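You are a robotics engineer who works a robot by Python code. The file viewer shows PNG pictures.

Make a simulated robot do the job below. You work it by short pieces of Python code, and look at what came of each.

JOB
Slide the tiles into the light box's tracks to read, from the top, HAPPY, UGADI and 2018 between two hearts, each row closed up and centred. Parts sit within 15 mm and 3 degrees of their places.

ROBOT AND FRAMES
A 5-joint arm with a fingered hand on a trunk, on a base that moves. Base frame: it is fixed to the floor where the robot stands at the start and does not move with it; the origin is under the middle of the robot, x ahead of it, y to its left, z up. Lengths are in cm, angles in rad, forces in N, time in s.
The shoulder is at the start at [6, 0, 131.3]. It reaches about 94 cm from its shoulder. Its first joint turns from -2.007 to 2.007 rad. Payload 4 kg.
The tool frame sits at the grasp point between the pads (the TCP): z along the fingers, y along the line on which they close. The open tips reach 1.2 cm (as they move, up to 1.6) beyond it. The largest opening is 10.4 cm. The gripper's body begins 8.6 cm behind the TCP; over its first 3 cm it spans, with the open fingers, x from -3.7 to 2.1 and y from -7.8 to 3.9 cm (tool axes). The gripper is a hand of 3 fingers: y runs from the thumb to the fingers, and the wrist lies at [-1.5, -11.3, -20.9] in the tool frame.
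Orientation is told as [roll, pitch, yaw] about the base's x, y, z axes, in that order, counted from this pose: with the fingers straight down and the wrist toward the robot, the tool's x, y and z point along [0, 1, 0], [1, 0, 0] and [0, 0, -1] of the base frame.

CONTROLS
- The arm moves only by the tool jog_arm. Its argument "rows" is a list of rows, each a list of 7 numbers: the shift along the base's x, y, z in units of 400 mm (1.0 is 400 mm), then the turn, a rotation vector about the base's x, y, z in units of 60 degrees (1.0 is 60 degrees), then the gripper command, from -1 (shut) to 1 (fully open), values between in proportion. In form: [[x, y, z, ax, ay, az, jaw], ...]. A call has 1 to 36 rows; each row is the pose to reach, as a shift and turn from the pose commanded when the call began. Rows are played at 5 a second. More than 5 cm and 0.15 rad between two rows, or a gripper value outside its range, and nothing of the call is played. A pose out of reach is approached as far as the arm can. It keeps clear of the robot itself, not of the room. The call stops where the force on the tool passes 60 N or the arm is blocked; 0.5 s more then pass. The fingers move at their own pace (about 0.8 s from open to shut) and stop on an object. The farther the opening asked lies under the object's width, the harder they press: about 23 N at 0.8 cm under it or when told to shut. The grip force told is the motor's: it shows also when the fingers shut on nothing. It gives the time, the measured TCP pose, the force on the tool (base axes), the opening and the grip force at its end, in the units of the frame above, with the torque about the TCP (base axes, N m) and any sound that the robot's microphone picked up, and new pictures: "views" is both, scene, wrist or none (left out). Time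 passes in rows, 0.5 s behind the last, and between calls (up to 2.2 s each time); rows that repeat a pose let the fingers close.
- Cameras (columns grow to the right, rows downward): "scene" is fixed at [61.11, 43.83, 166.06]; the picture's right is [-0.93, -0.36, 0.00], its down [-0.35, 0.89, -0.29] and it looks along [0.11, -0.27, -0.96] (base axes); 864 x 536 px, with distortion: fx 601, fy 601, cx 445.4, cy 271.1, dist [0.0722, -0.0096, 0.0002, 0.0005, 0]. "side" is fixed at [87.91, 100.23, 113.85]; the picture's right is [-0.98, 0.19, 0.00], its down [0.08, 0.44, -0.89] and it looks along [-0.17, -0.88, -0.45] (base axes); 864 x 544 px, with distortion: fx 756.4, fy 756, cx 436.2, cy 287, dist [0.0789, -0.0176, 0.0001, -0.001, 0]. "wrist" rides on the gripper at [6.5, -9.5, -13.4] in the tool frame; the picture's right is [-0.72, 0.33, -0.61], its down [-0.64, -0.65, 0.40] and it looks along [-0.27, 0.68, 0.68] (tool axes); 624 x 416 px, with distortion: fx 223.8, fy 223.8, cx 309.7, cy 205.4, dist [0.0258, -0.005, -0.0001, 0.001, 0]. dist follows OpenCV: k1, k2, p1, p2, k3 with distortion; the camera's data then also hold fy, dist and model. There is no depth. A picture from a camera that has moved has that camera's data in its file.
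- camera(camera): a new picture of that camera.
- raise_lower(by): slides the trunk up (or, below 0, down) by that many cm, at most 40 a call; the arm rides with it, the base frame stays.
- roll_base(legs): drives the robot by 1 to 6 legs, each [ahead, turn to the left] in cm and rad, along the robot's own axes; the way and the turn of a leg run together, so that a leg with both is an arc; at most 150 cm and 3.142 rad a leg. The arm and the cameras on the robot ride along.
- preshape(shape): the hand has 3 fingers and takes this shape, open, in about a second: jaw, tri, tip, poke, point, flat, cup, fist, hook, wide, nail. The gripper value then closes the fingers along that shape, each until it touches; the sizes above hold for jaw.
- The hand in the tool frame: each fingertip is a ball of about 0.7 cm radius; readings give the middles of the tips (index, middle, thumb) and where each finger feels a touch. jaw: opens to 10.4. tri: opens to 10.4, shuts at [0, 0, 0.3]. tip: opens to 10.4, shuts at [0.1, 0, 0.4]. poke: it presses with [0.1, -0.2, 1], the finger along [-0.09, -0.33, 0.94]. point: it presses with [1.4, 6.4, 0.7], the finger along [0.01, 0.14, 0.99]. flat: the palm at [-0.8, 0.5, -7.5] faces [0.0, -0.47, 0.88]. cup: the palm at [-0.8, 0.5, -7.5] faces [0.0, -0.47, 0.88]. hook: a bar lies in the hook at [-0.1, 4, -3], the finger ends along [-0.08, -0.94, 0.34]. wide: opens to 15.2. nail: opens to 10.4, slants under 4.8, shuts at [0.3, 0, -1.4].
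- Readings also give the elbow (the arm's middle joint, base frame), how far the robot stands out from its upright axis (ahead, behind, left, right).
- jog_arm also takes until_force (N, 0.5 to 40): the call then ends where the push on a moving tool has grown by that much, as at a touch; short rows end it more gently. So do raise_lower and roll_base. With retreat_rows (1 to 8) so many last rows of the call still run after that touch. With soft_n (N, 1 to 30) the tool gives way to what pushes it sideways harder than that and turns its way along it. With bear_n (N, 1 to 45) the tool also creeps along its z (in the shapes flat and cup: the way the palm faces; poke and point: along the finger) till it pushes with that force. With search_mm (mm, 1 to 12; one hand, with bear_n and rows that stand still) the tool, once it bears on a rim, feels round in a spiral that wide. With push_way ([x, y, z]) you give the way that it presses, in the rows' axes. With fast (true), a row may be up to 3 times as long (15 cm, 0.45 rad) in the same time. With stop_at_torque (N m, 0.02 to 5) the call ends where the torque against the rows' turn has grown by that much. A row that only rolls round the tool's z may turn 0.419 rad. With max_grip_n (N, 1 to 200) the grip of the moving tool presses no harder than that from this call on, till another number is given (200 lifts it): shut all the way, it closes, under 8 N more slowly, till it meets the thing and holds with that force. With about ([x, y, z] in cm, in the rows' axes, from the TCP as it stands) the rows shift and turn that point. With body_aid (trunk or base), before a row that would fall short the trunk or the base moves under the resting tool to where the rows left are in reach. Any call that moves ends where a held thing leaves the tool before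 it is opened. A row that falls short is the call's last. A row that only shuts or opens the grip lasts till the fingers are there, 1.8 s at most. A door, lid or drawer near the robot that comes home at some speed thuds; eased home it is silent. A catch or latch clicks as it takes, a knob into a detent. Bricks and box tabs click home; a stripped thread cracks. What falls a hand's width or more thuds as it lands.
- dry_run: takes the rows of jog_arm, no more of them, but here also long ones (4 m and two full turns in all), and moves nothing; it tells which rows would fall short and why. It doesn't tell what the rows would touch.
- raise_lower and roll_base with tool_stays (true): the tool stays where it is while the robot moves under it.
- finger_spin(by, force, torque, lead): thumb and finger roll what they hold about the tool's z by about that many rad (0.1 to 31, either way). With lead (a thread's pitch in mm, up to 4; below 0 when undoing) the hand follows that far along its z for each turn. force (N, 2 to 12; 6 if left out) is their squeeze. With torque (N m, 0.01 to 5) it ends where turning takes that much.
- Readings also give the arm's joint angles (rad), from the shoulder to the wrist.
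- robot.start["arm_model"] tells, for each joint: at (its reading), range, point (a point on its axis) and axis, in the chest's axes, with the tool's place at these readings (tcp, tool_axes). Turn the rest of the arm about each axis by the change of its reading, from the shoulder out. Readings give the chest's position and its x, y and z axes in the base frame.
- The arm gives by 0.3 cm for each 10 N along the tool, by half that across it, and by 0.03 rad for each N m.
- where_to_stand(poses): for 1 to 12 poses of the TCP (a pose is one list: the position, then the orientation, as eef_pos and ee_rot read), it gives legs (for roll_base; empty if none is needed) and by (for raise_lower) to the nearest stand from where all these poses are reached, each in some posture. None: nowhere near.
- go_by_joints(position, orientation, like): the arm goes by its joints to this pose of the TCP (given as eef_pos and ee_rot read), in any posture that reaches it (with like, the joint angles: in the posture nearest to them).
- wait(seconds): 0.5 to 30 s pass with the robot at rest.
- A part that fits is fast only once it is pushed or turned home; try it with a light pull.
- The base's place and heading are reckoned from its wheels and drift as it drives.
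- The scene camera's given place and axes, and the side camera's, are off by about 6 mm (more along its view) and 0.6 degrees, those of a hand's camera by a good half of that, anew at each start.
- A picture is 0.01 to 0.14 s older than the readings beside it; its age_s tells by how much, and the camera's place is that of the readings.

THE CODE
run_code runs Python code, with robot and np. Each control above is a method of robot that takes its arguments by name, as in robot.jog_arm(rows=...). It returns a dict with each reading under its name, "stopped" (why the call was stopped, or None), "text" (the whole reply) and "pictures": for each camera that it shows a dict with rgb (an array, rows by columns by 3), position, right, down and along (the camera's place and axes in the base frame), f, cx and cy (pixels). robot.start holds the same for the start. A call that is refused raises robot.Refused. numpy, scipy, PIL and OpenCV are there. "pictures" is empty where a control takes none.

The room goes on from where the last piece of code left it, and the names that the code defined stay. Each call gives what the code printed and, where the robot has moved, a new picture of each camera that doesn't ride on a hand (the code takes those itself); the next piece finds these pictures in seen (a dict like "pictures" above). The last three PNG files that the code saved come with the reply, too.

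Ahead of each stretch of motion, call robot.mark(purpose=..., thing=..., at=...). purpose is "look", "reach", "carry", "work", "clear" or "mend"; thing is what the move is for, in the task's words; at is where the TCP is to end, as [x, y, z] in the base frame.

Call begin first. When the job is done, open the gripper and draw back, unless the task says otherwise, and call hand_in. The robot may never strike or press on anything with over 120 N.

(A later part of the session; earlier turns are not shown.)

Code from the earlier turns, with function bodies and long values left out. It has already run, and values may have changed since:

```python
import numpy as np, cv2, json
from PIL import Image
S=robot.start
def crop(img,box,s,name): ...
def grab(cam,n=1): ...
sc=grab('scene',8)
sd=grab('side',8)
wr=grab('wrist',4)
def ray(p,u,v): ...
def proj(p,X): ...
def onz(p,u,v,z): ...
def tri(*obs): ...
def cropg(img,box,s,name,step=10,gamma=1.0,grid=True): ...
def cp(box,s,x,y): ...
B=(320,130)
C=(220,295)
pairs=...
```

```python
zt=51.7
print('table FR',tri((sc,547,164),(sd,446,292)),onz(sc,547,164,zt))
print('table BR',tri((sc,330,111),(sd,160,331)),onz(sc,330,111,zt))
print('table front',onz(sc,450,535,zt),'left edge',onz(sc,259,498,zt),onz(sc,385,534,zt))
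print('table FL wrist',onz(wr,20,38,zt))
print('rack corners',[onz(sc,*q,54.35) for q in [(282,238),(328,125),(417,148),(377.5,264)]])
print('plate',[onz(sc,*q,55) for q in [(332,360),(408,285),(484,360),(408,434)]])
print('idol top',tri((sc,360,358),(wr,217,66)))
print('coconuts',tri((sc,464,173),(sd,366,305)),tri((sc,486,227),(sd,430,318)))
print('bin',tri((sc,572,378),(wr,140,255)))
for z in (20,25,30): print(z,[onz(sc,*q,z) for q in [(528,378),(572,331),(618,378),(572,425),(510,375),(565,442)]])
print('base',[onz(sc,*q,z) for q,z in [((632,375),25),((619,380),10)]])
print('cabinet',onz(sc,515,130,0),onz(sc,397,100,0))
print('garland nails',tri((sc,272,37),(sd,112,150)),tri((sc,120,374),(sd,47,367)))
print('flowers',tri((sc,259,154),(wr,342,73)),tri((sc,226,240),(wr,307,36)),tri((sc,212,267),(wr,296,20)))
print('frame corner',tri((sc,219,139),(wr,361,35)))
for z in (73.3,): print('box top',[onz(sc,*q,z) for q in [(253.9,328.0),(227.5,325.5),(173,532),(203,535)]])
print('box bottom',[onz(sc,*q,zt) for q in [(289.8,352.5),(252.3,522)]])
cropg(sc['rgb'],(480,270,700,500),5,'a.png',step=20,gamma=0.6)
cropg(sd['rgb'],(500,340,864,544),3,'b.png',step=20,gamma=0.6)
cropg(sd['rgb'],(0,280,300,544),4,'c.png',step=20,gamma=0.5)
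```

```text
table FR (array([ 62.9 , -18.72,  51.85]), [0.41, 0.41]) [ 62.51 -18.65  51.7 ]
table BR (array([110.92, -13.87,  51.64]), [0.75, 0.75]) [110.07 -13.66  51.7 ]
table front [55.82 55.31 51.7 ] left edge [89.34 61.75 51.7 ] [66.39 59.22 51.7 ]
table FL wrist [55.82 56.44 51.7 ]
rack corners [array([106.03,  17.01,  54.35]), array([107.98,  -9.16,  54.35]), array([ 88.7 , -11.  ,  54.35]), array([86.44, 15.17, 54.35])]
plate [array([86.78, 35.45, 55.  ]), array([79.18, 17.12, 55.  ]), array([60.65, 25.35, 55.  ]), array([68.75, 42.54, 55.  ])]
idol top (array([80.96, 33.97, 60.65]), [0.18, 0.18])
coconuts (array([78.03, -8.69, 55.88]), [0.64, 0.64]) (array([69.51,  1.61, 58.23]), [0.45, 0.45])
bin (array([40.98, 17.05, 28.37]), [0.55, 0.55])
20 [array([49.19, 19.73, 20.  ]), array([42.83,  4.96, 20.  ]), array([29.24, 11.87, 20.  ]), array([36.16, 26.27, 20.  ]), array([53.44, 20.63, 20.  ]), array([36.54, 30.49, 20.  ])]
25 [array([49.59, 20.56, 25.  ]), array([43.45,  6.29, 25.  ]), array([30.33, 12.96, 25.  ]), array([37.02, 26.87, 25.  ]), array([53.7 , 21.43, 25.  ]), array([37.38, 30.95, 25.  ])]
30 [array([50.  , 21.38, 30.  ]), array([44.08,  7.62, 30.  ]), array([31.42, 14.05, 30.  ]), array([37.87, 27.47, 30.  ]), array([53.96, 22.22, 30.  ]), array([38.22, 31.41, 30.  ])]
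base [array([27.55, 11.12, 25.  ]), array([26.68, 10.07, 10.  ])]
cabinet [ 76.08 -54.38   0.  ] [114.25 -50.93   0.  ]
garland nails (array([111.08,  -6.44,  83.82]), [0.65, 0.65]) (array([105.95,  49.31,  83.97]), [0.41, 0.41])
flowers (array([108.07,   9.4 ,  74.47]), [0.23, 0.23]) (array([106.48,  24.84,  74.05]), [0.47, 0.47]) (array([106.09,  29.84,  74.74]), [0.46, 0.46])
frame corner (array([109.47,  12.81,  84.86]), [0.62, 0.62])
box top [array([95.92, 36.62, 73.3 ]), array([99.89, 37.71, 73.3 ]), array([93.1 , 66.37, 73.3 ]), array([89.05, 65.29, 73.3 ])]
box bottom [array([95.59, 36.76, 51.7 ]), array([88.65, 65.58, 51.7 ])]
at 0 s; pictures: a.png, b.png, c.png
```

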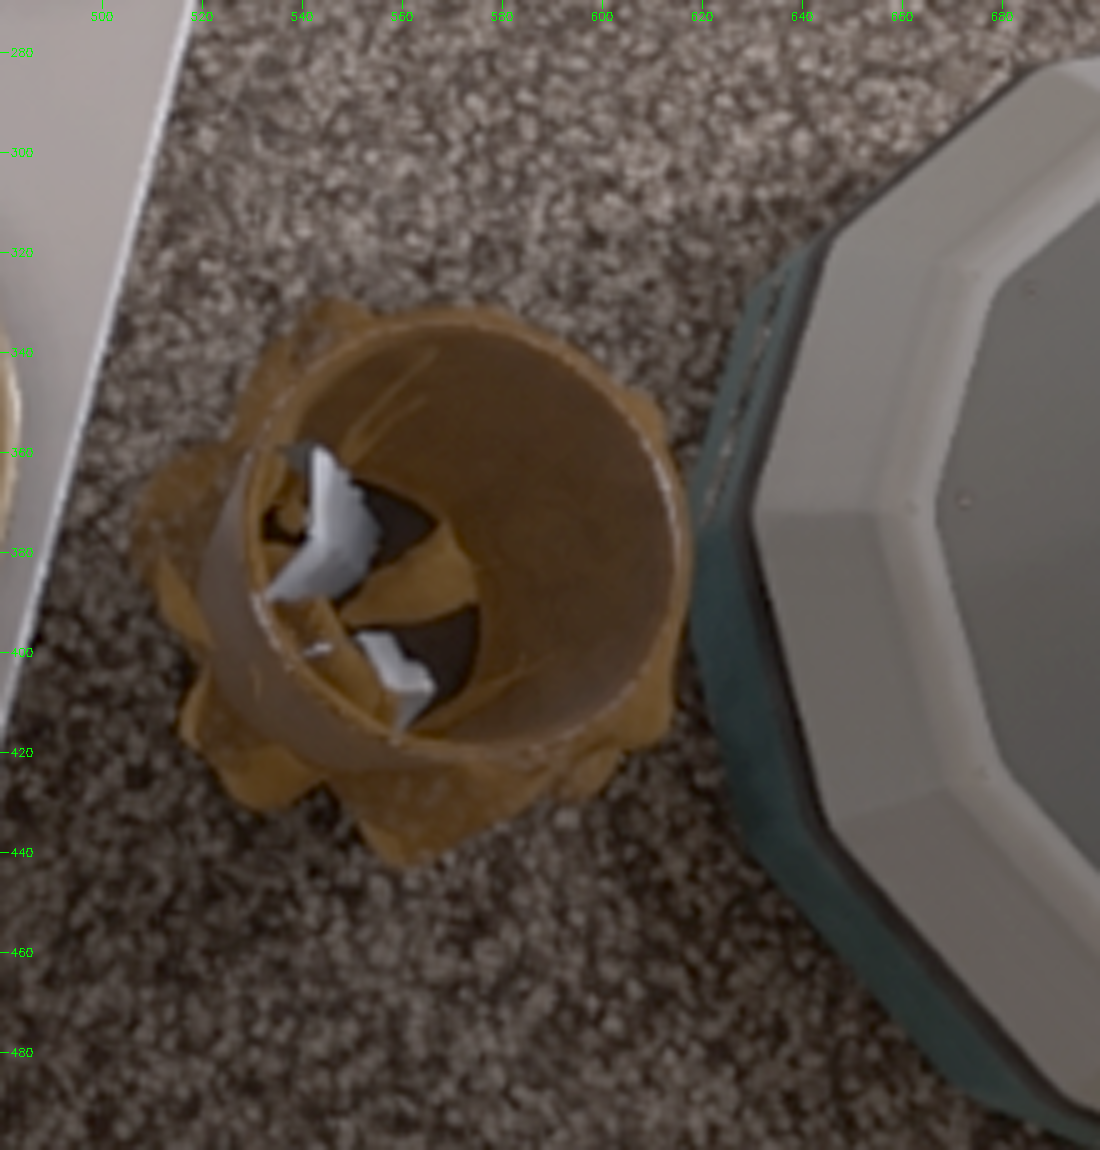

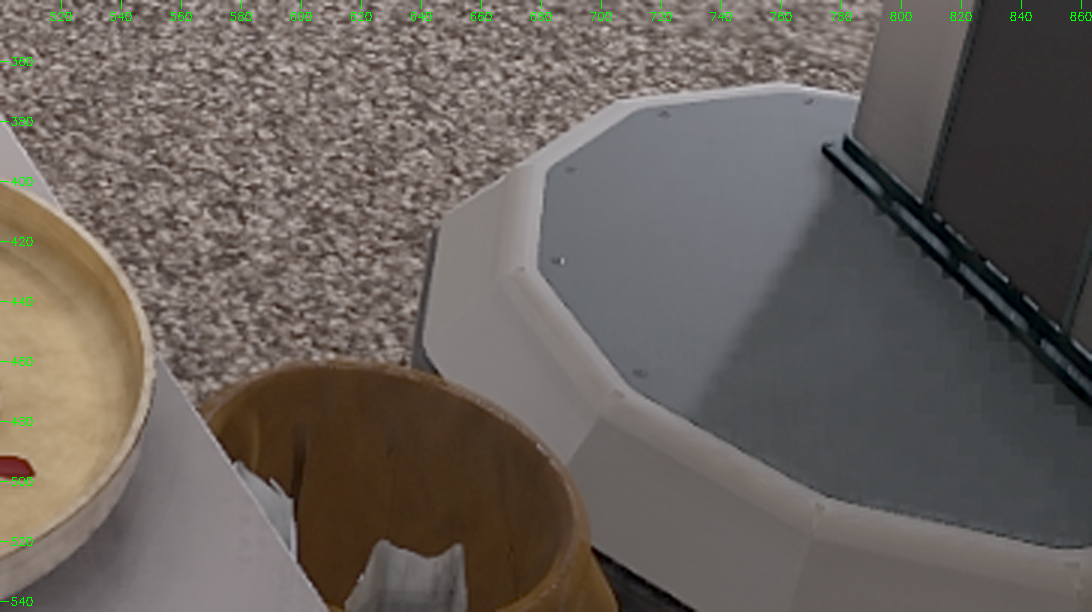

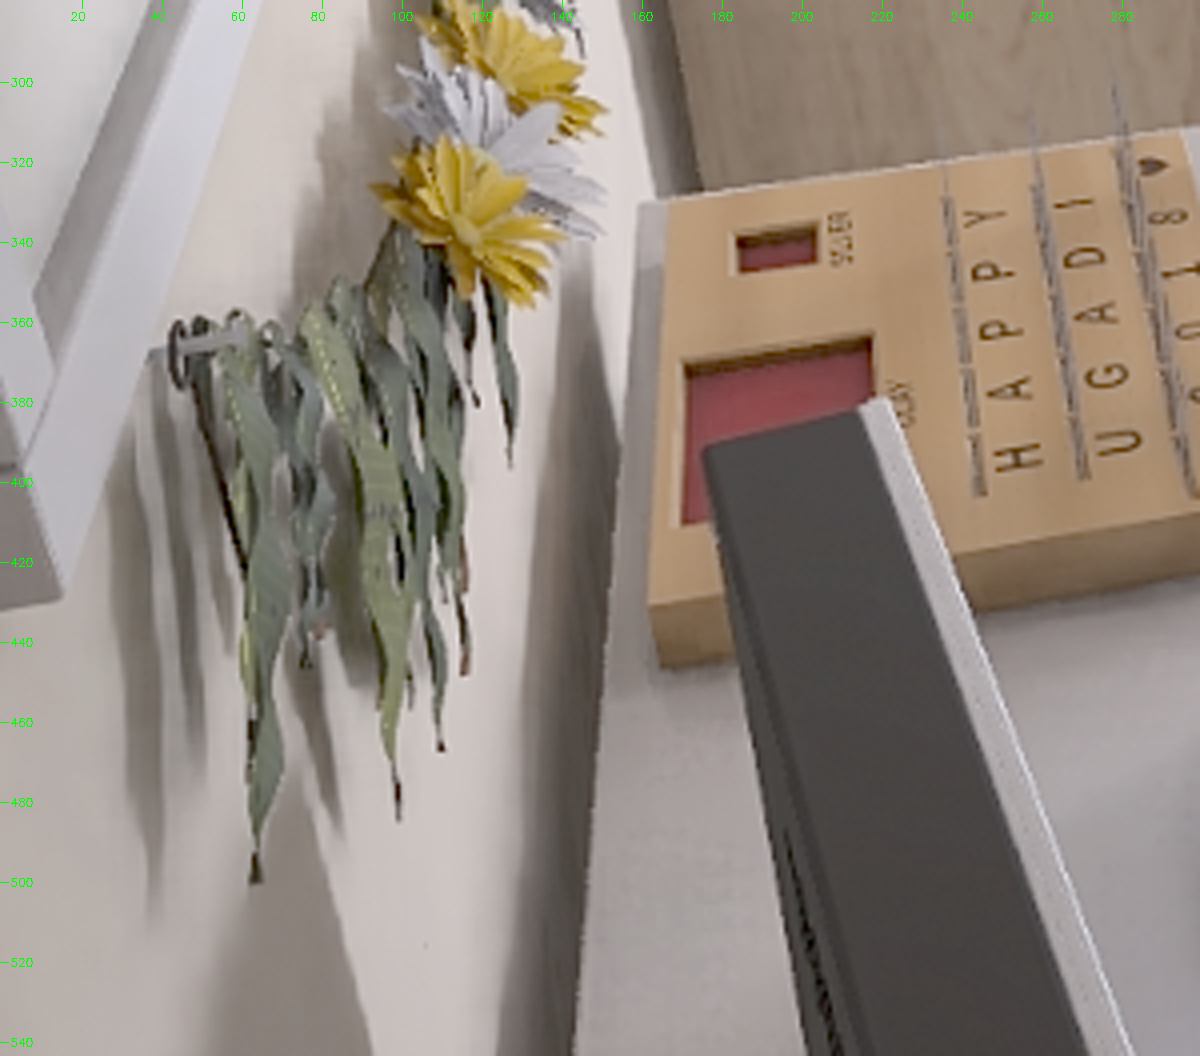

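```python
from scipy.spatial.transform import Rotation as Rot
from scipy.optimize import least_squares
AM=S['arm_model']
def fk_chest(q):
    p=np.array(AM['tcp'],float); R=np.array(AM['tool_axes'],float).T
    pts={}
    for j in (6,5,3,1,0):
        ax=np.array(AM['axis'][j],float); ax/=np.linalg.norm(ax); c=np.array(AM['point'][j],float)
        Q=Rot.from_rotvec(ax*(q[j]-AM['at'][j])).as_matrix()
        for k in pts: pts[k]=c+Q@(pts[k]-c)
        pts[j]=c
        p=c+Q@(p-c); R=Q@R
    return p,R,pts
R0=np.array([[0,1,0],[1,0,0],[0,0,-1.]]).T
def rpy2R(r): return Rot.from_euler('xyz',r).as_matrix()@R0
def R2rpy(R): return Rot.from_matrix(R@R0.T).as_euler('xyz')
print(fk_chest(S['joint angles'])[:2], rpy2R(S['ee_rot']))
Rt=np.array(AM['tool_axes']).T
a_t=Rt.T@np.array(AM['axis'][6]); w_t=Rt.T@(np.array(AM['point'][5])-np.array(AM['tcp'])); print(a_t,w_t, Rt.T@(np.array(AM['point'][6])-np.array(AM['tcp'])))
def ortho(p,z,xr,yr,s):
    xs=np.arange(xr[1],xr[0],-1/s); ys=np.arange(yr[1],yr[0],-1/s)
    Y,X=np.meshgrid(ys,xs); uv=proj(p,np.stack([X.ravel(),Y.ravel(),np.full(X.size,z)],1)).astype(np.float32)
    im=cv2.remap(p['rgb'],uv[:,0].reshape(X.shape),uv[:,1].reshape(X.shape),cv2.INTER_CUBIC)
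    im=(255*(im/255.)**0.6).astype(np.uint8)
    for x in range(int(np.ceil(xr[0]/10))*10,int(xr[1]),10):
        r=int((xr[1]-x)*s); cv2.line(im,(0,r),(im.shape[1],r),(0,160,0),1); cv2.putText(im,'x%d'%x,(2,r-2),0,0.4,(0,255,0),1)
    for y in range(int(np.ceil(yr[0]/10))*10,int(yr[1]),10):
        c=int((yr[1]-y)*s); cv2.line(im,(c,0),(c,im.shape[0]),(0,160,0),1); cv2.putText(im,'y%d'%y,(c+2,12),0,0.4,(0,255,0),1)
    return im
Image.fromarray(ortho(sc,0,(-40,120),(-110,60),7)).save('a.png')
Image.fromarray(ortho(sc,22,(-35,70),(-50,50),10)).save('b.png')
print('base top pts',tri((sc,*cp((480,270),5,935,512)),(sd,*cp((500,340),3,520,268))))
```

```text
(array([ 33.45,   1.8 , -43.09]), array([[-0.  ,  1.  , -0.  ],
       [ 1.  ,  0.  ,  0.01],
       [ 0.01, -0.  , -1.  ]])) [[-0.01  1.    0.  ]
 [ 1.    0.    0.01]
 [ 0.01  0.   -1.  ]]
[0.  0.6 0.8] [ -1.5  -11.35 -20.93] [ -1.51  -7.14 -15.34]
base top pts (array([27.39,  9.3 , 37.41]), [3.62, 3.62])
at 0 s; pictures: a.png, b.png
```

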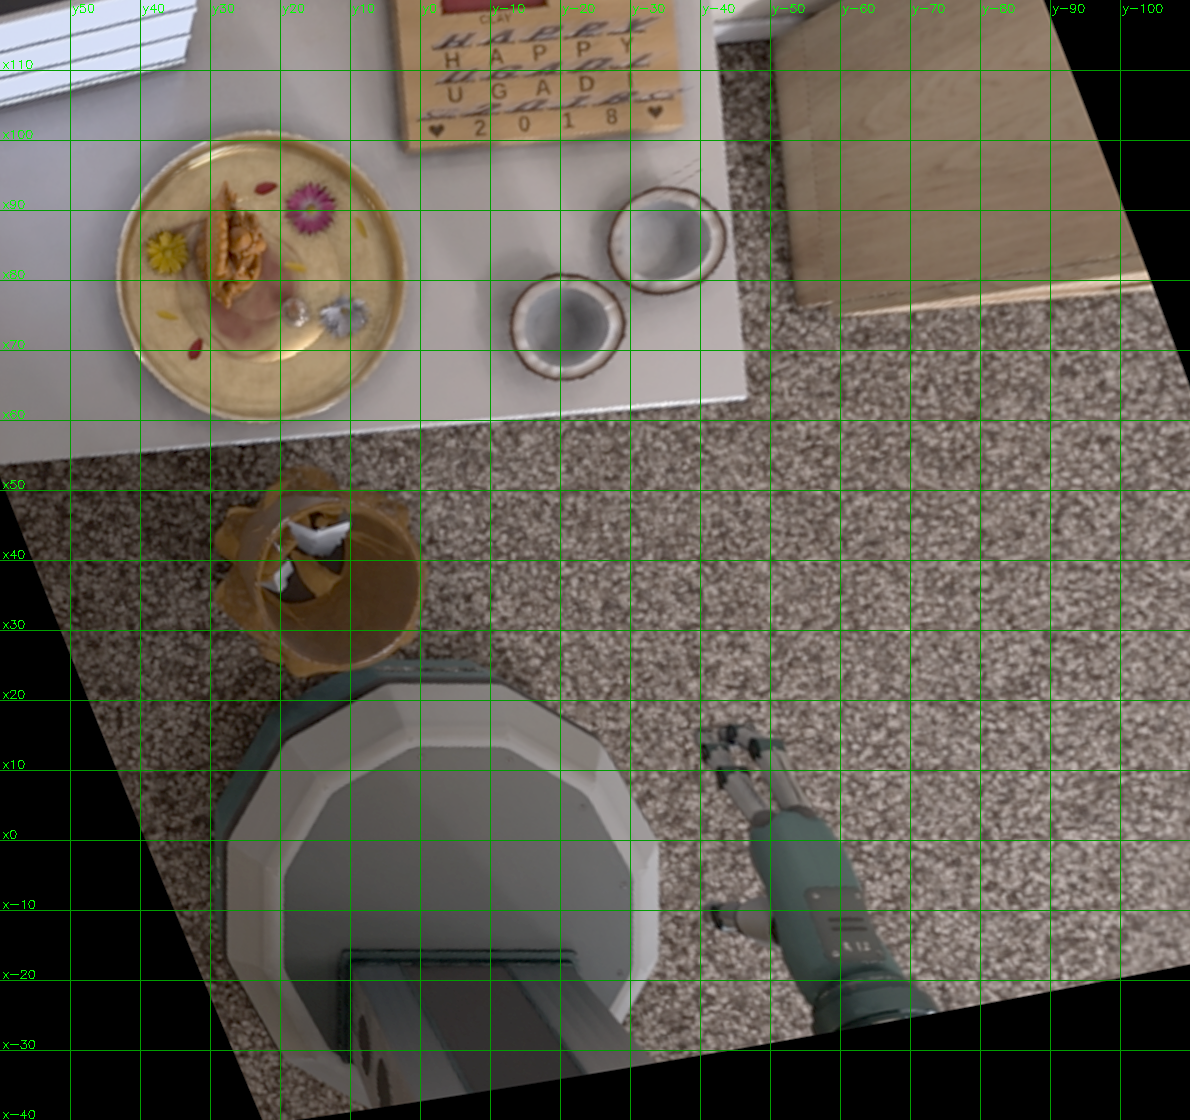

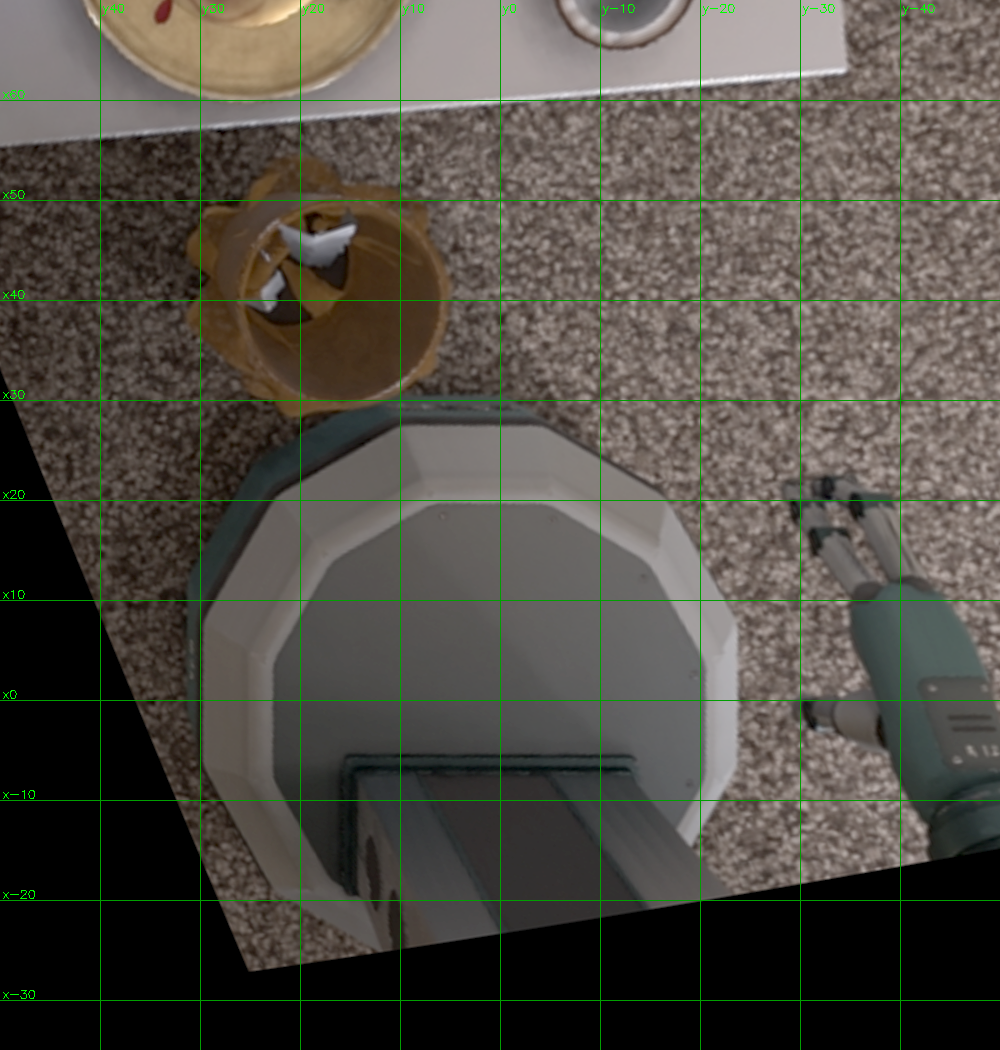

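```python
sc0,sd0,wr0=sc,sd,wr
robot.mark(purpose='reach',thing='the tiles in the rack',at=[63.5,-12,88])
r=robot.roll_base(legs=[[0,-1.64],[49.0,2.01]])
print(r['text'])
```

```text
time: 9.5
eef_pos: [64.61, -12.64, 88.13]
ee_rot: [0.006, -0.001, 0.326]
force: [0.4, 0.1, 0.4]
torque: [0.0, -0.01, 0.0]
opening: 10.38
finger_force: 0.2
shape: jaw
fingertips: [[0.57, 5.86, 0.22], [-1.12, 5.95, 0.44], [-0.03, -5.89, 0.18]]
joint angles: [-0.01, 1.187, 0.0, 2.55, 0.0, -1.241, 0.009]
elbow: [70.11, -12.05, 140.4]
trunk travel left (down, up): [-82.6, 16.4]
robot x, y, heading: [33.27, -24.75, 0.323]
stands out: [45.8, 28.6, 32.6, 32.6]
chest position: [33.39, -24.88, 131.34]
chest axes: [[0.948, 0.3183, -0.0001], [-0.3183, 0.948, -0.0001], [0.0001, 0.0002, 1.0]]
cut short: leg 2
at 10 s; pictures: scene, side
```

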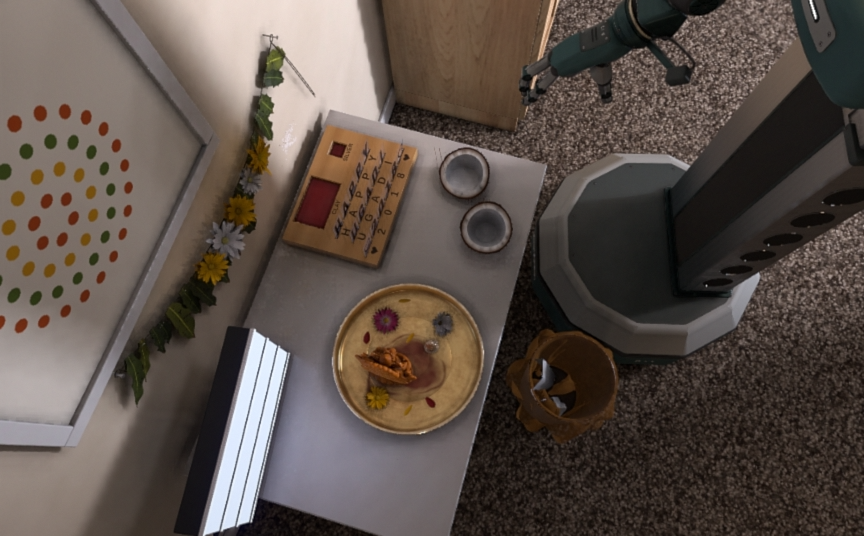

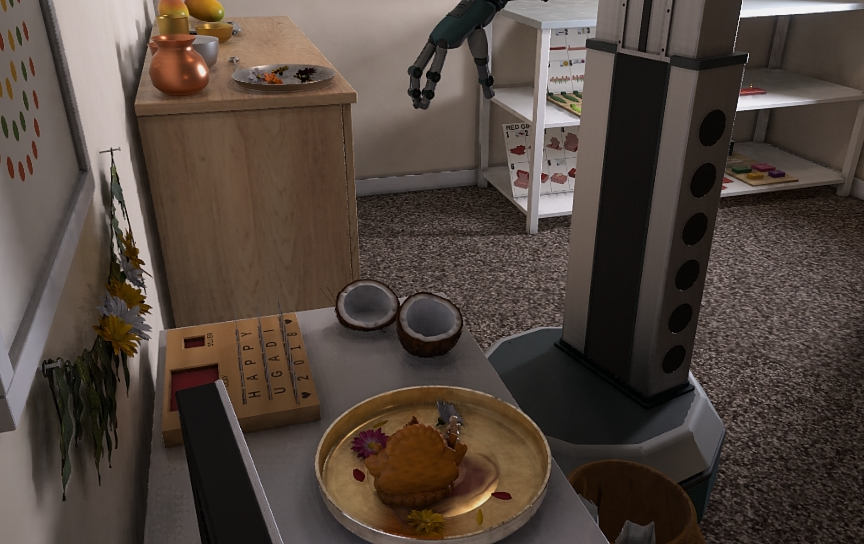

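```python
print({k:v for k,v in r.items() if k not in('pictures','text')})
sc=grab('scene',8); sd=grab('side',8); wr=grab('wrist',4)
def shift(a,b,box):
    x0,y0,x1,y1=box
    A=cv2.cvtColor(a['f32'],cv2.COLOR_RGB2GRAY)[y0:y1,x0:x1];Bb=cv2.cvtColor(b['f32'],cv2.COLOR_RGB2GRAY)[y0:y1,x0:x1]
    W=np.eye(2,3,dtype=np.float32)
    try:
        cc,W=cv2.findTransformECC(A,Bb,W,cv2.MOTION_TRANSLATION,(3,100,1e-6),None,3)
    except Exception as e: return None
    return np.round(W[:,2],2),round(cc,3)
for n,b in dict(rack=(290,130,420,265),coco=(435,145,520,255),plate=(330,282,488,436),box=(180,320,295,535),bin=(510,335,620,440),tablecorner=(500,150,550,190),wall=(0,100,140,330),idol=(358,345,420,388)).items(): print(n,shift(sc0,sc,b))
for n,b in dict(rack=(165,315,320,420),coco=(335,280,465,358),plate=(315,385,550,540),box=(175,380,280,540),bin=(590,460,690,540)).items(): print('side',n,shift(sd0,sd,b))
d=np.abs(sc['f32']-sc0['f32']).max(2); Image.fromarray(np.clip(d*4,0,255).astype(np.uint8)).resize((1296,804)).save('a.png')
Image.fromarray(ortho(sc,22,(0,80),(-70,40),10)).save('b.png')
cropg(wr['rgb'],(0,0,624,416),2,'c.png',step=40,gamma=0.7)
```

```text
{'stopped': None, 'time': 9.5, 'eef_pos': [64.61, -12.64, 88.13], 'ee_rot': [0.006, -0.001, 0.326], 'force': [0.4, 0.1, 0.4], 'torque': [0.0, -0.01, 0.0], 'opening': 10.38, 'finger_force': 0.2, 'shape': 'jaw', 'fingertips': [[0.57, 5.86, 0.22], [-1.12, 5.95, 0.44], [-0.03, -5.89, 0.18]], 'joint angles': [-0.01, 1.187, 0.0, 2.55, 0.0, -1.241, 0.009], 'elbow': [70.11, -12.05, 140.4], 'trunk travel left (down, up)': [-82.6, 16.4], 'robot x, y, heading': [33.27, -24.75, 0.323], 'stands out': [45.8, 28.6, 32.6, 32.6], 'chest position': [33.39, -24.88, 131.34], 'chest axes': [[0.948, 0.3183, -0.0001], [-0.3183, 0.948, -0.0001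], [0.0001, 0.0002, 1.0]], 'cut short': 'leg 2'}
rack (array([-0.1 ,  0.12], dtype=float32), 0.92)
coco (array([0.29, 0.05], dtype=float32), 0.848)
plate (array([0.13, 0.09], dtype=float32), 0.858)
box (array([-0.  ,  0.25], dtype=float32), 0.969)
bin (array([-0.07,  0.2 ], dtype=float32), 0.796)
tablecorner (array([-0.15, -0.62], dtype=float32), 0.891)
wall (array([ 0.03, -0.05], dtype=float32), 0.966)
idol (array([-0.01, -0.06], dtype=float32), 0.978)
side rack (array([-0.21, -0.03], dtype=float32), 0.951)
side coco (array([0.09, 0.02], dtype=float32), 0.925)
side plate (array([0.08, 0.24], dtype=float32), 0.917)
side box (array([-0.18,  0.02], dtype=float32), 0.973)
side bin (array([-0.08, -0.38], dtype=float32), 0.824)
at 10 s; pictures: a.png, b.png, c.png
```

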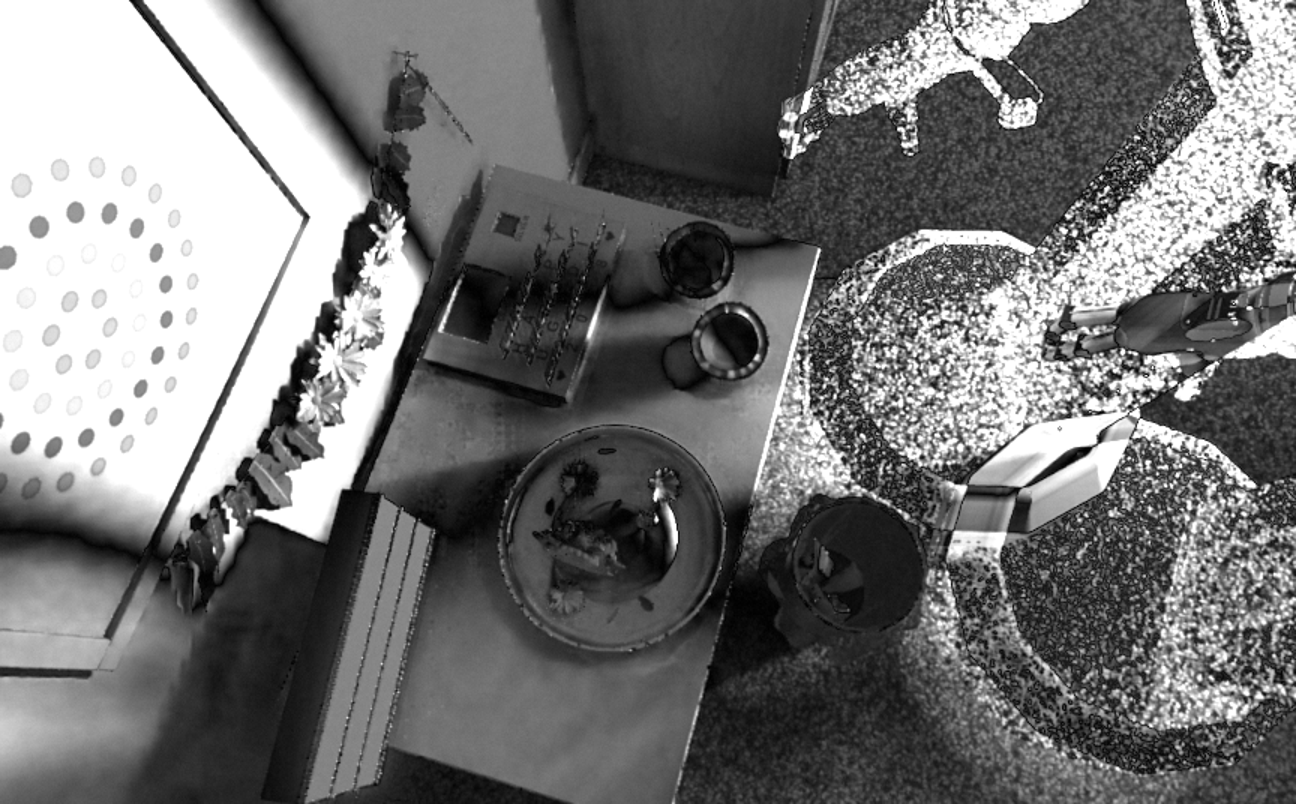

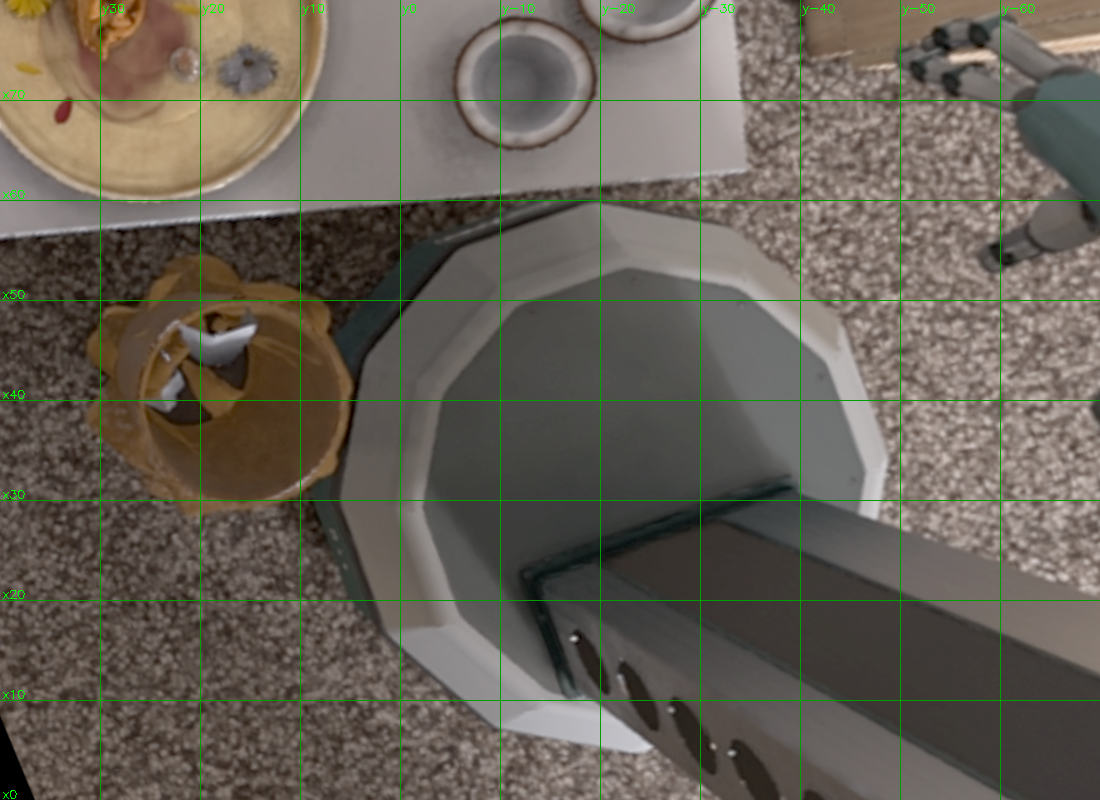

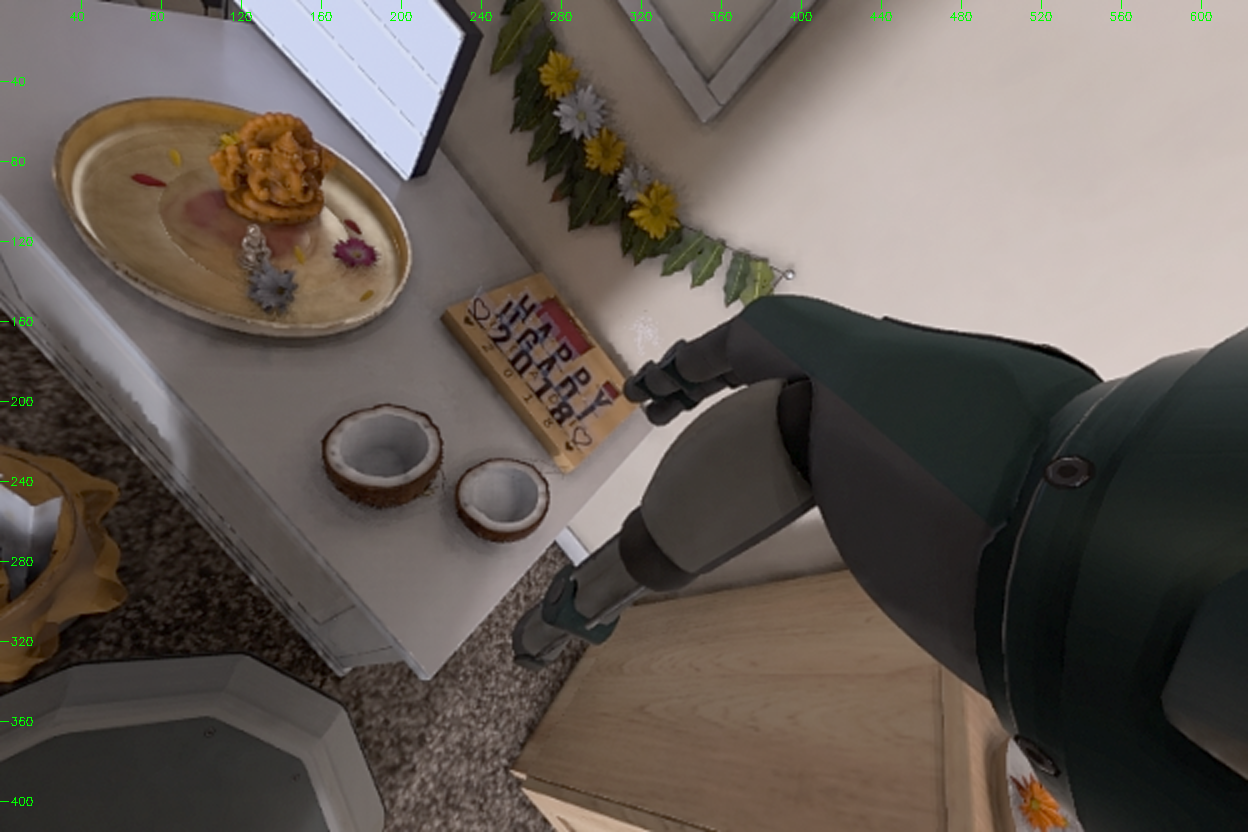

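```python
LOG=[]; ST={}
def upd(r,show=True):
    ST.update({k:v for k,v in r.items() if k not in('pictures','text')}); ST['text']=r['text']
    LOG.append({k:v for k,v in r.items() if k!='pictures'})
    if show:
        extra=[l for l in r['text'].split('\n') if l.split(':')[0] not in ('time','eef_pos','ee_rot','force','torque','opening','finger_force','shape','fingertips','joint angles','elbow','trunk travel left (down, up)','robot x, y, heading','stands out','chest position','chest axes')]
        print('t',r['time'],'p',r['eef_pos'],'rpy',r['ee_rot'],'F',r['force'],'open',r['opening'],'grip',r['finger_force'],'chestz',r['chest position'][2],extra)
    return r
upd(r)
def cur(): return np.array(ST['eef_pos'],float), rpy2R(ST['ee_rot'])
def chest(): return np.array(ST['chest position'],float), np.array(ST['chest axes'],float).T
def shoulder():
    c,Rc=chest(); return c+Rc@np.array([6,-0.01,0.01])
def resid(p,rpy,sh=None):
    sh=shoulder() if sh is None else sh
    R=rpy2R(rpy); w=p+R@w_t-sh; a=R@a_t
    return (w[0]*a[1]-w[1]*a[0])/np.hypot(w[0],w[1])
from scipy.optimize import brentq
def sol_roll(p,pitch,yaw,sh=None):
    return np.array([brentq(lambda x:resid(np.array(p,float),[x,pitch,yaw],sh),-1.3,1.3),pitch,yaw])
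def sol_yaw(p,roll,pitch,sh=None):
    sh_=shoulder() if sh is None else sh
    az=np.arctan2(p[1]-sh_[1],p[0]-sh_[0])
    return np.array([roll,pitch,brentq(lambda x:resid(np.array(p,float),[roll,pitch,x],sh),az-1.3,az+1.3)])
def reach(p,rpy,sh=None):
    sh=shoulder() if sh is None else sh
    return np.linalg.norm(np.array(p)+rpy2R(rpy)@w_t-sh)
print('resid now',resid(cur()[0],ST['ee_rot']),'shoulder',shoulder())
def jaw(o): return float(np.clip(o/10.4*2-1,-1,1))
def rows_for(poses,p0=None,R0_=None):
    if p0 is None: p0,R0_=cur()
    return [[*((np.array(p)-p0)/40),*(Rot.from_matrix(rpy2R(q)@R0_.T).as_rotvec()/(np.pi/3)),g] for p,q,g in poses]
def seg(pa,qa,pb,qb,ga,gb,n,ease=True):
    out=[]
    for i in range(1,n+1):
        s=i/n
        if ease: s=0.5*s+0.5*(3*s*s-2*s**3)
        p=pa+(np.array(pb)-pa)*s; q=np.array(qa)+(np.array(qb)-np.array(qa))*s
        out.append((p,sol_yaw(p,q[0],q[1]),ga+(gb-ga)*s))
    return out
robot.mark(purpose='reach',thing='the tiles in the rack',at=[88,16,76])
upd(robot.preshape(shape='tip')); print(ST['fingertips'])
p0=cur()[0]; pb=np.array([88,16,88.]); qb=sol_roll(pb,0,np.radians(11)); print(qb,reach(pb,qb))
P=seg(p0,ST['ee_rot'],pb,qb,1,jaw(2.0),11)
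rows=rows_for(P); print(robot.dry_run(rows=rows)['text'])
```

```text
t 9.5 p [64.61, -12.64, 88.13] rpy [0.006, -0.001, 0.326] F [0.4, 0.1, 0.4] open 10.38 grip 0.2 chestz 131.34 ['cut short: leg 2']
resid now 0.005124339867016343 shoulder [ 39.08 -22.98 131.35]
t 10.4 p [64.59, -12.63, 88.14] rpy [0.005, -0.001, 0.328] F [0.4, 0.1, 0.3] open 10.33 grip 0.0 chestz 131.34 []
[[0.08, 5.77, 0.34], [-0.92, -0.28, -4.23], [-0.03, -5.89, 0.18]]
[0.35 0.   0.19] 54.27282588799761
every row is in reach
fingertips at the last pose, as now bent (base frame): [[93.6, 17.4, 87.8], [88.1, 13.7, 91.7], [82.1, 15.0, 87.8]]
at 10 s; pictures: scene, side
```

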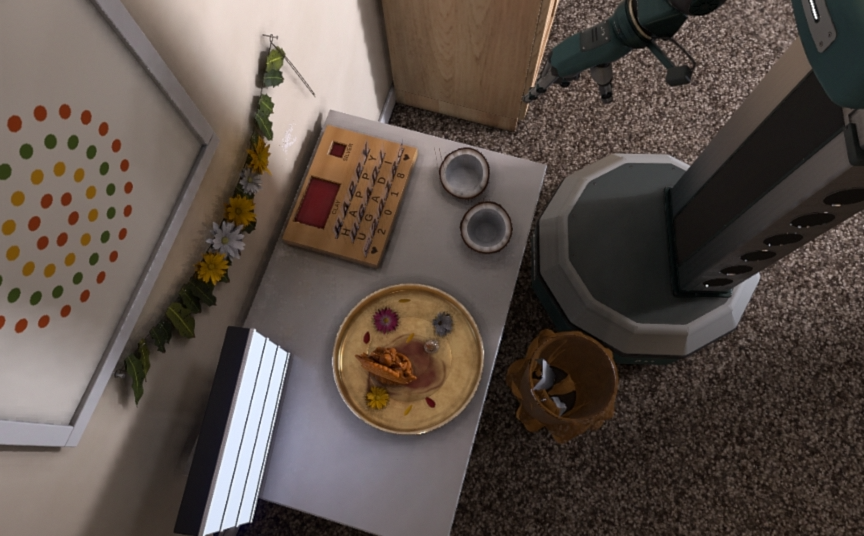

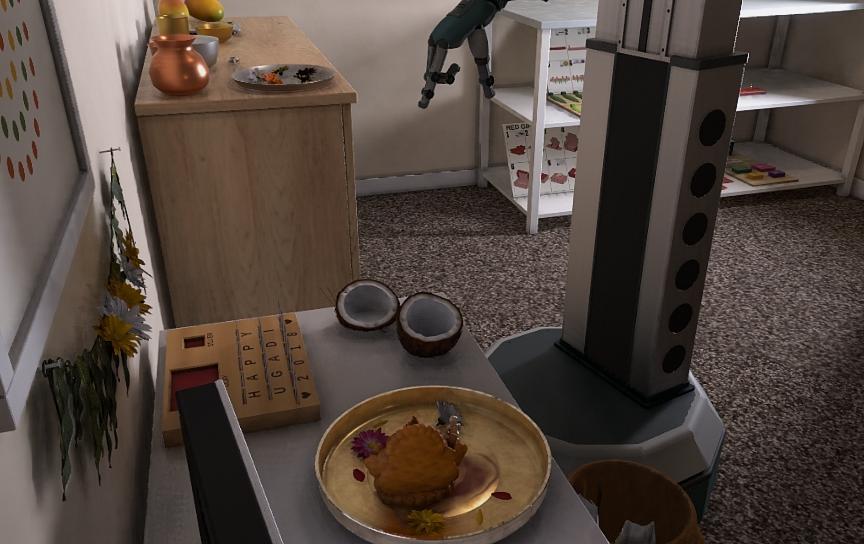

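```python
upd(robot.jog_arm(rows=rows)); print(pb,qb,ST['fingertips'])
upd(robot.raise_lower(by=-12))
upd(robot.raise_lower(by=-37,tool_stays=True))
print(ST['text'])
wr1=grab('wrist',4); sc=grab('scene',4); sd=grab('side',4)
cropg(wr1['rgb'],(0,0,624,416),2,'a.png',step=40,gamma=0.8)
```

```text
t 13.9 p [87.87, 15.98, 88.05] rpy [0.35, 0.004, 0.193] F [-0.9, -0.6, 0.7] open 1.74 grip 0.0 chestz 131.34 ["joints allow a turn about the tool's z of: [0.0, 0.0]"]
[88. 16. 88.] [0.35 0.   0.19] [[0.14, 1.65, 0.37], [-0.95, -0.39, -4.79], [-0.05, -1.45, 0.28]]
t 15.8 p [87.85, 15.99, 76.08] rpy [0.35, 0.004, 0.193] F [1.4, -0.6, 0.8] open 1.79 grip 0.0 chestz 119.41 []
t 21.8 p [87.83, 15.96, 76.06] rpy [0.35, 0.004, 0.193] F [0.4, 0.0, -0.6] open 1.79 grip 0.0 chestz 82.42 []
time: 21.8
eef_pos: [87.83, 15.96, 76.06]
ee_rot: [0.35, 0.004, 0.193]
force: [0.4, 0.0, -0.6]
torque: [0.0, -0.01, 0.01]
opening: 1.79
finger_force: 0.0
shape: tip
fingertips: [[0.05, 1.61, 0.42], [-0.87, -0.43, -4.7], [0.01, -1.78, 0.31]]
joint angles: [-0.298, 0.414, 0.0, 1.756, 0.0, 0.253, 0.55]
elbow: [52.54, -13.4, 112.02]
trunk travel left (down, up): [-33.6, 65.4]
robot x, y, heading: [33.27, -24.75, 0.323]
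stands out: [68.9, 28.6, 32.6, 32.6]
chest position: [33.28, -24.83, 82.42]
chest axes: [[0.9479, 0.3187, 0.0], [-0.3187, 0.9479, -0.0001], [0.0, 0.0001, 1.0]]
at 22 s; pictures: scene, side, a.png
```

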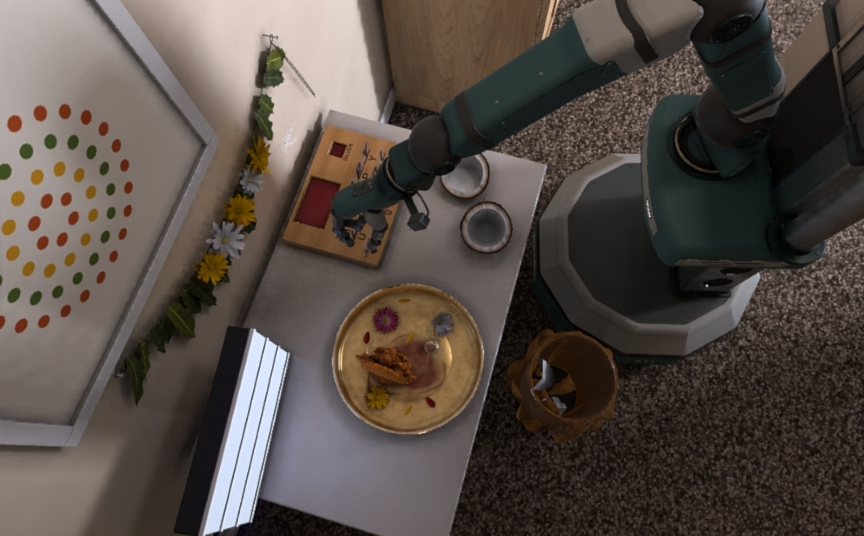

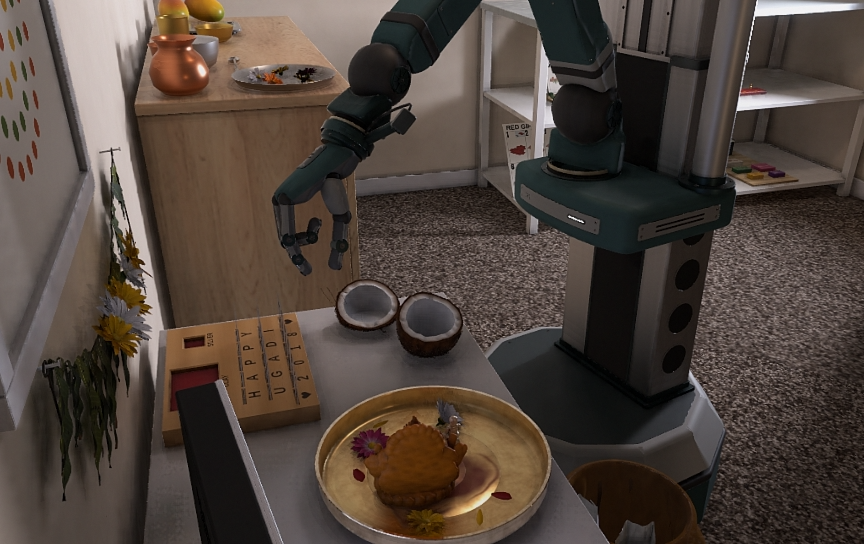

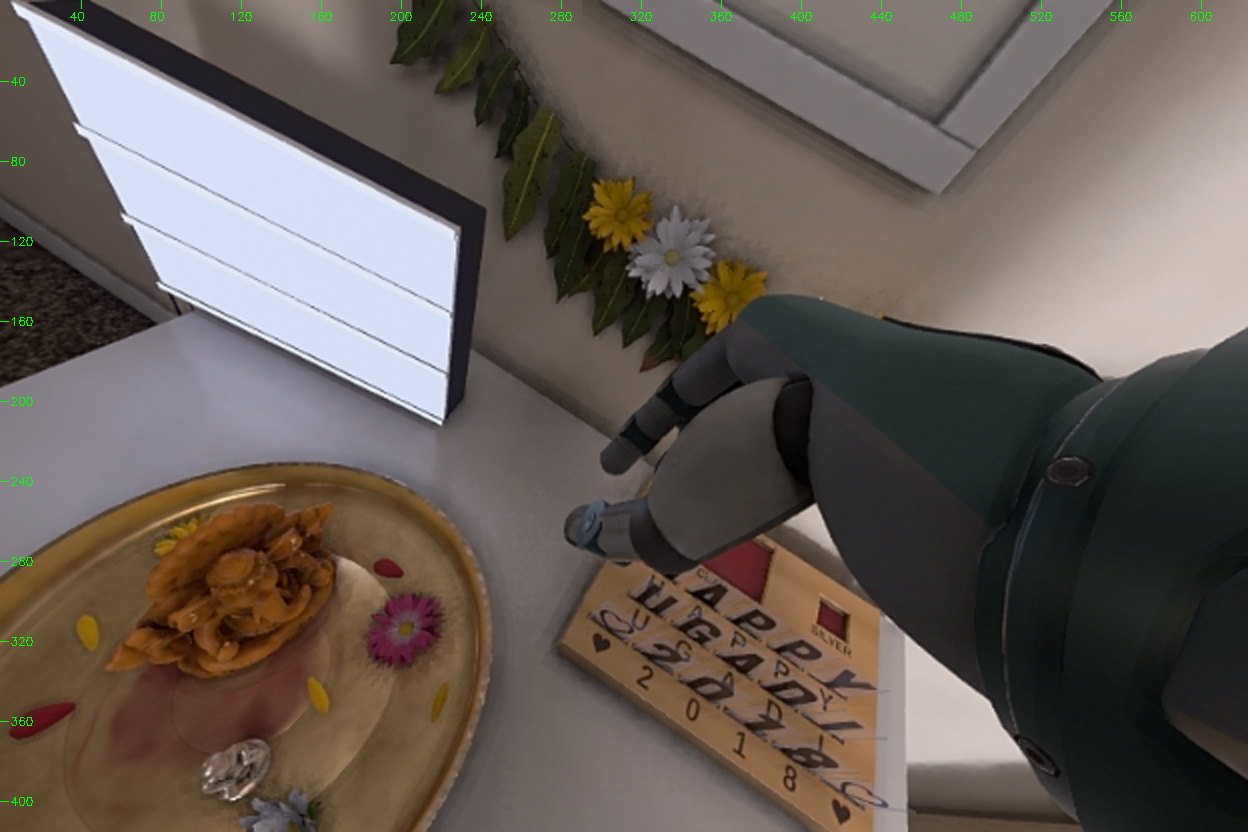

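```python
cropg(wr1['rgb'],(190,95,255,220),10,'a.png',gamma=1.0)
cropg(wr1['rgb'],(275,255,465,416),7,'b.png',gamma=0.8)
cropg(sd['rgb'],(260,90,430,290),6,'c.png',gamma=0.6)
print({k:v for k,v in wr1.items() if k in('position','right','down','along')})
```

```text
{'position': array([78.27, 15.6 , 90.79]), 'right': array([ 0.49, -0.81,  0.33]), 'down': array([-0.55, -0.58, -0.6 ]), 'along': array([ 0.67,  0.11, -0.73])}
at 22 s; pictures: a.png, b.png, c.png
```

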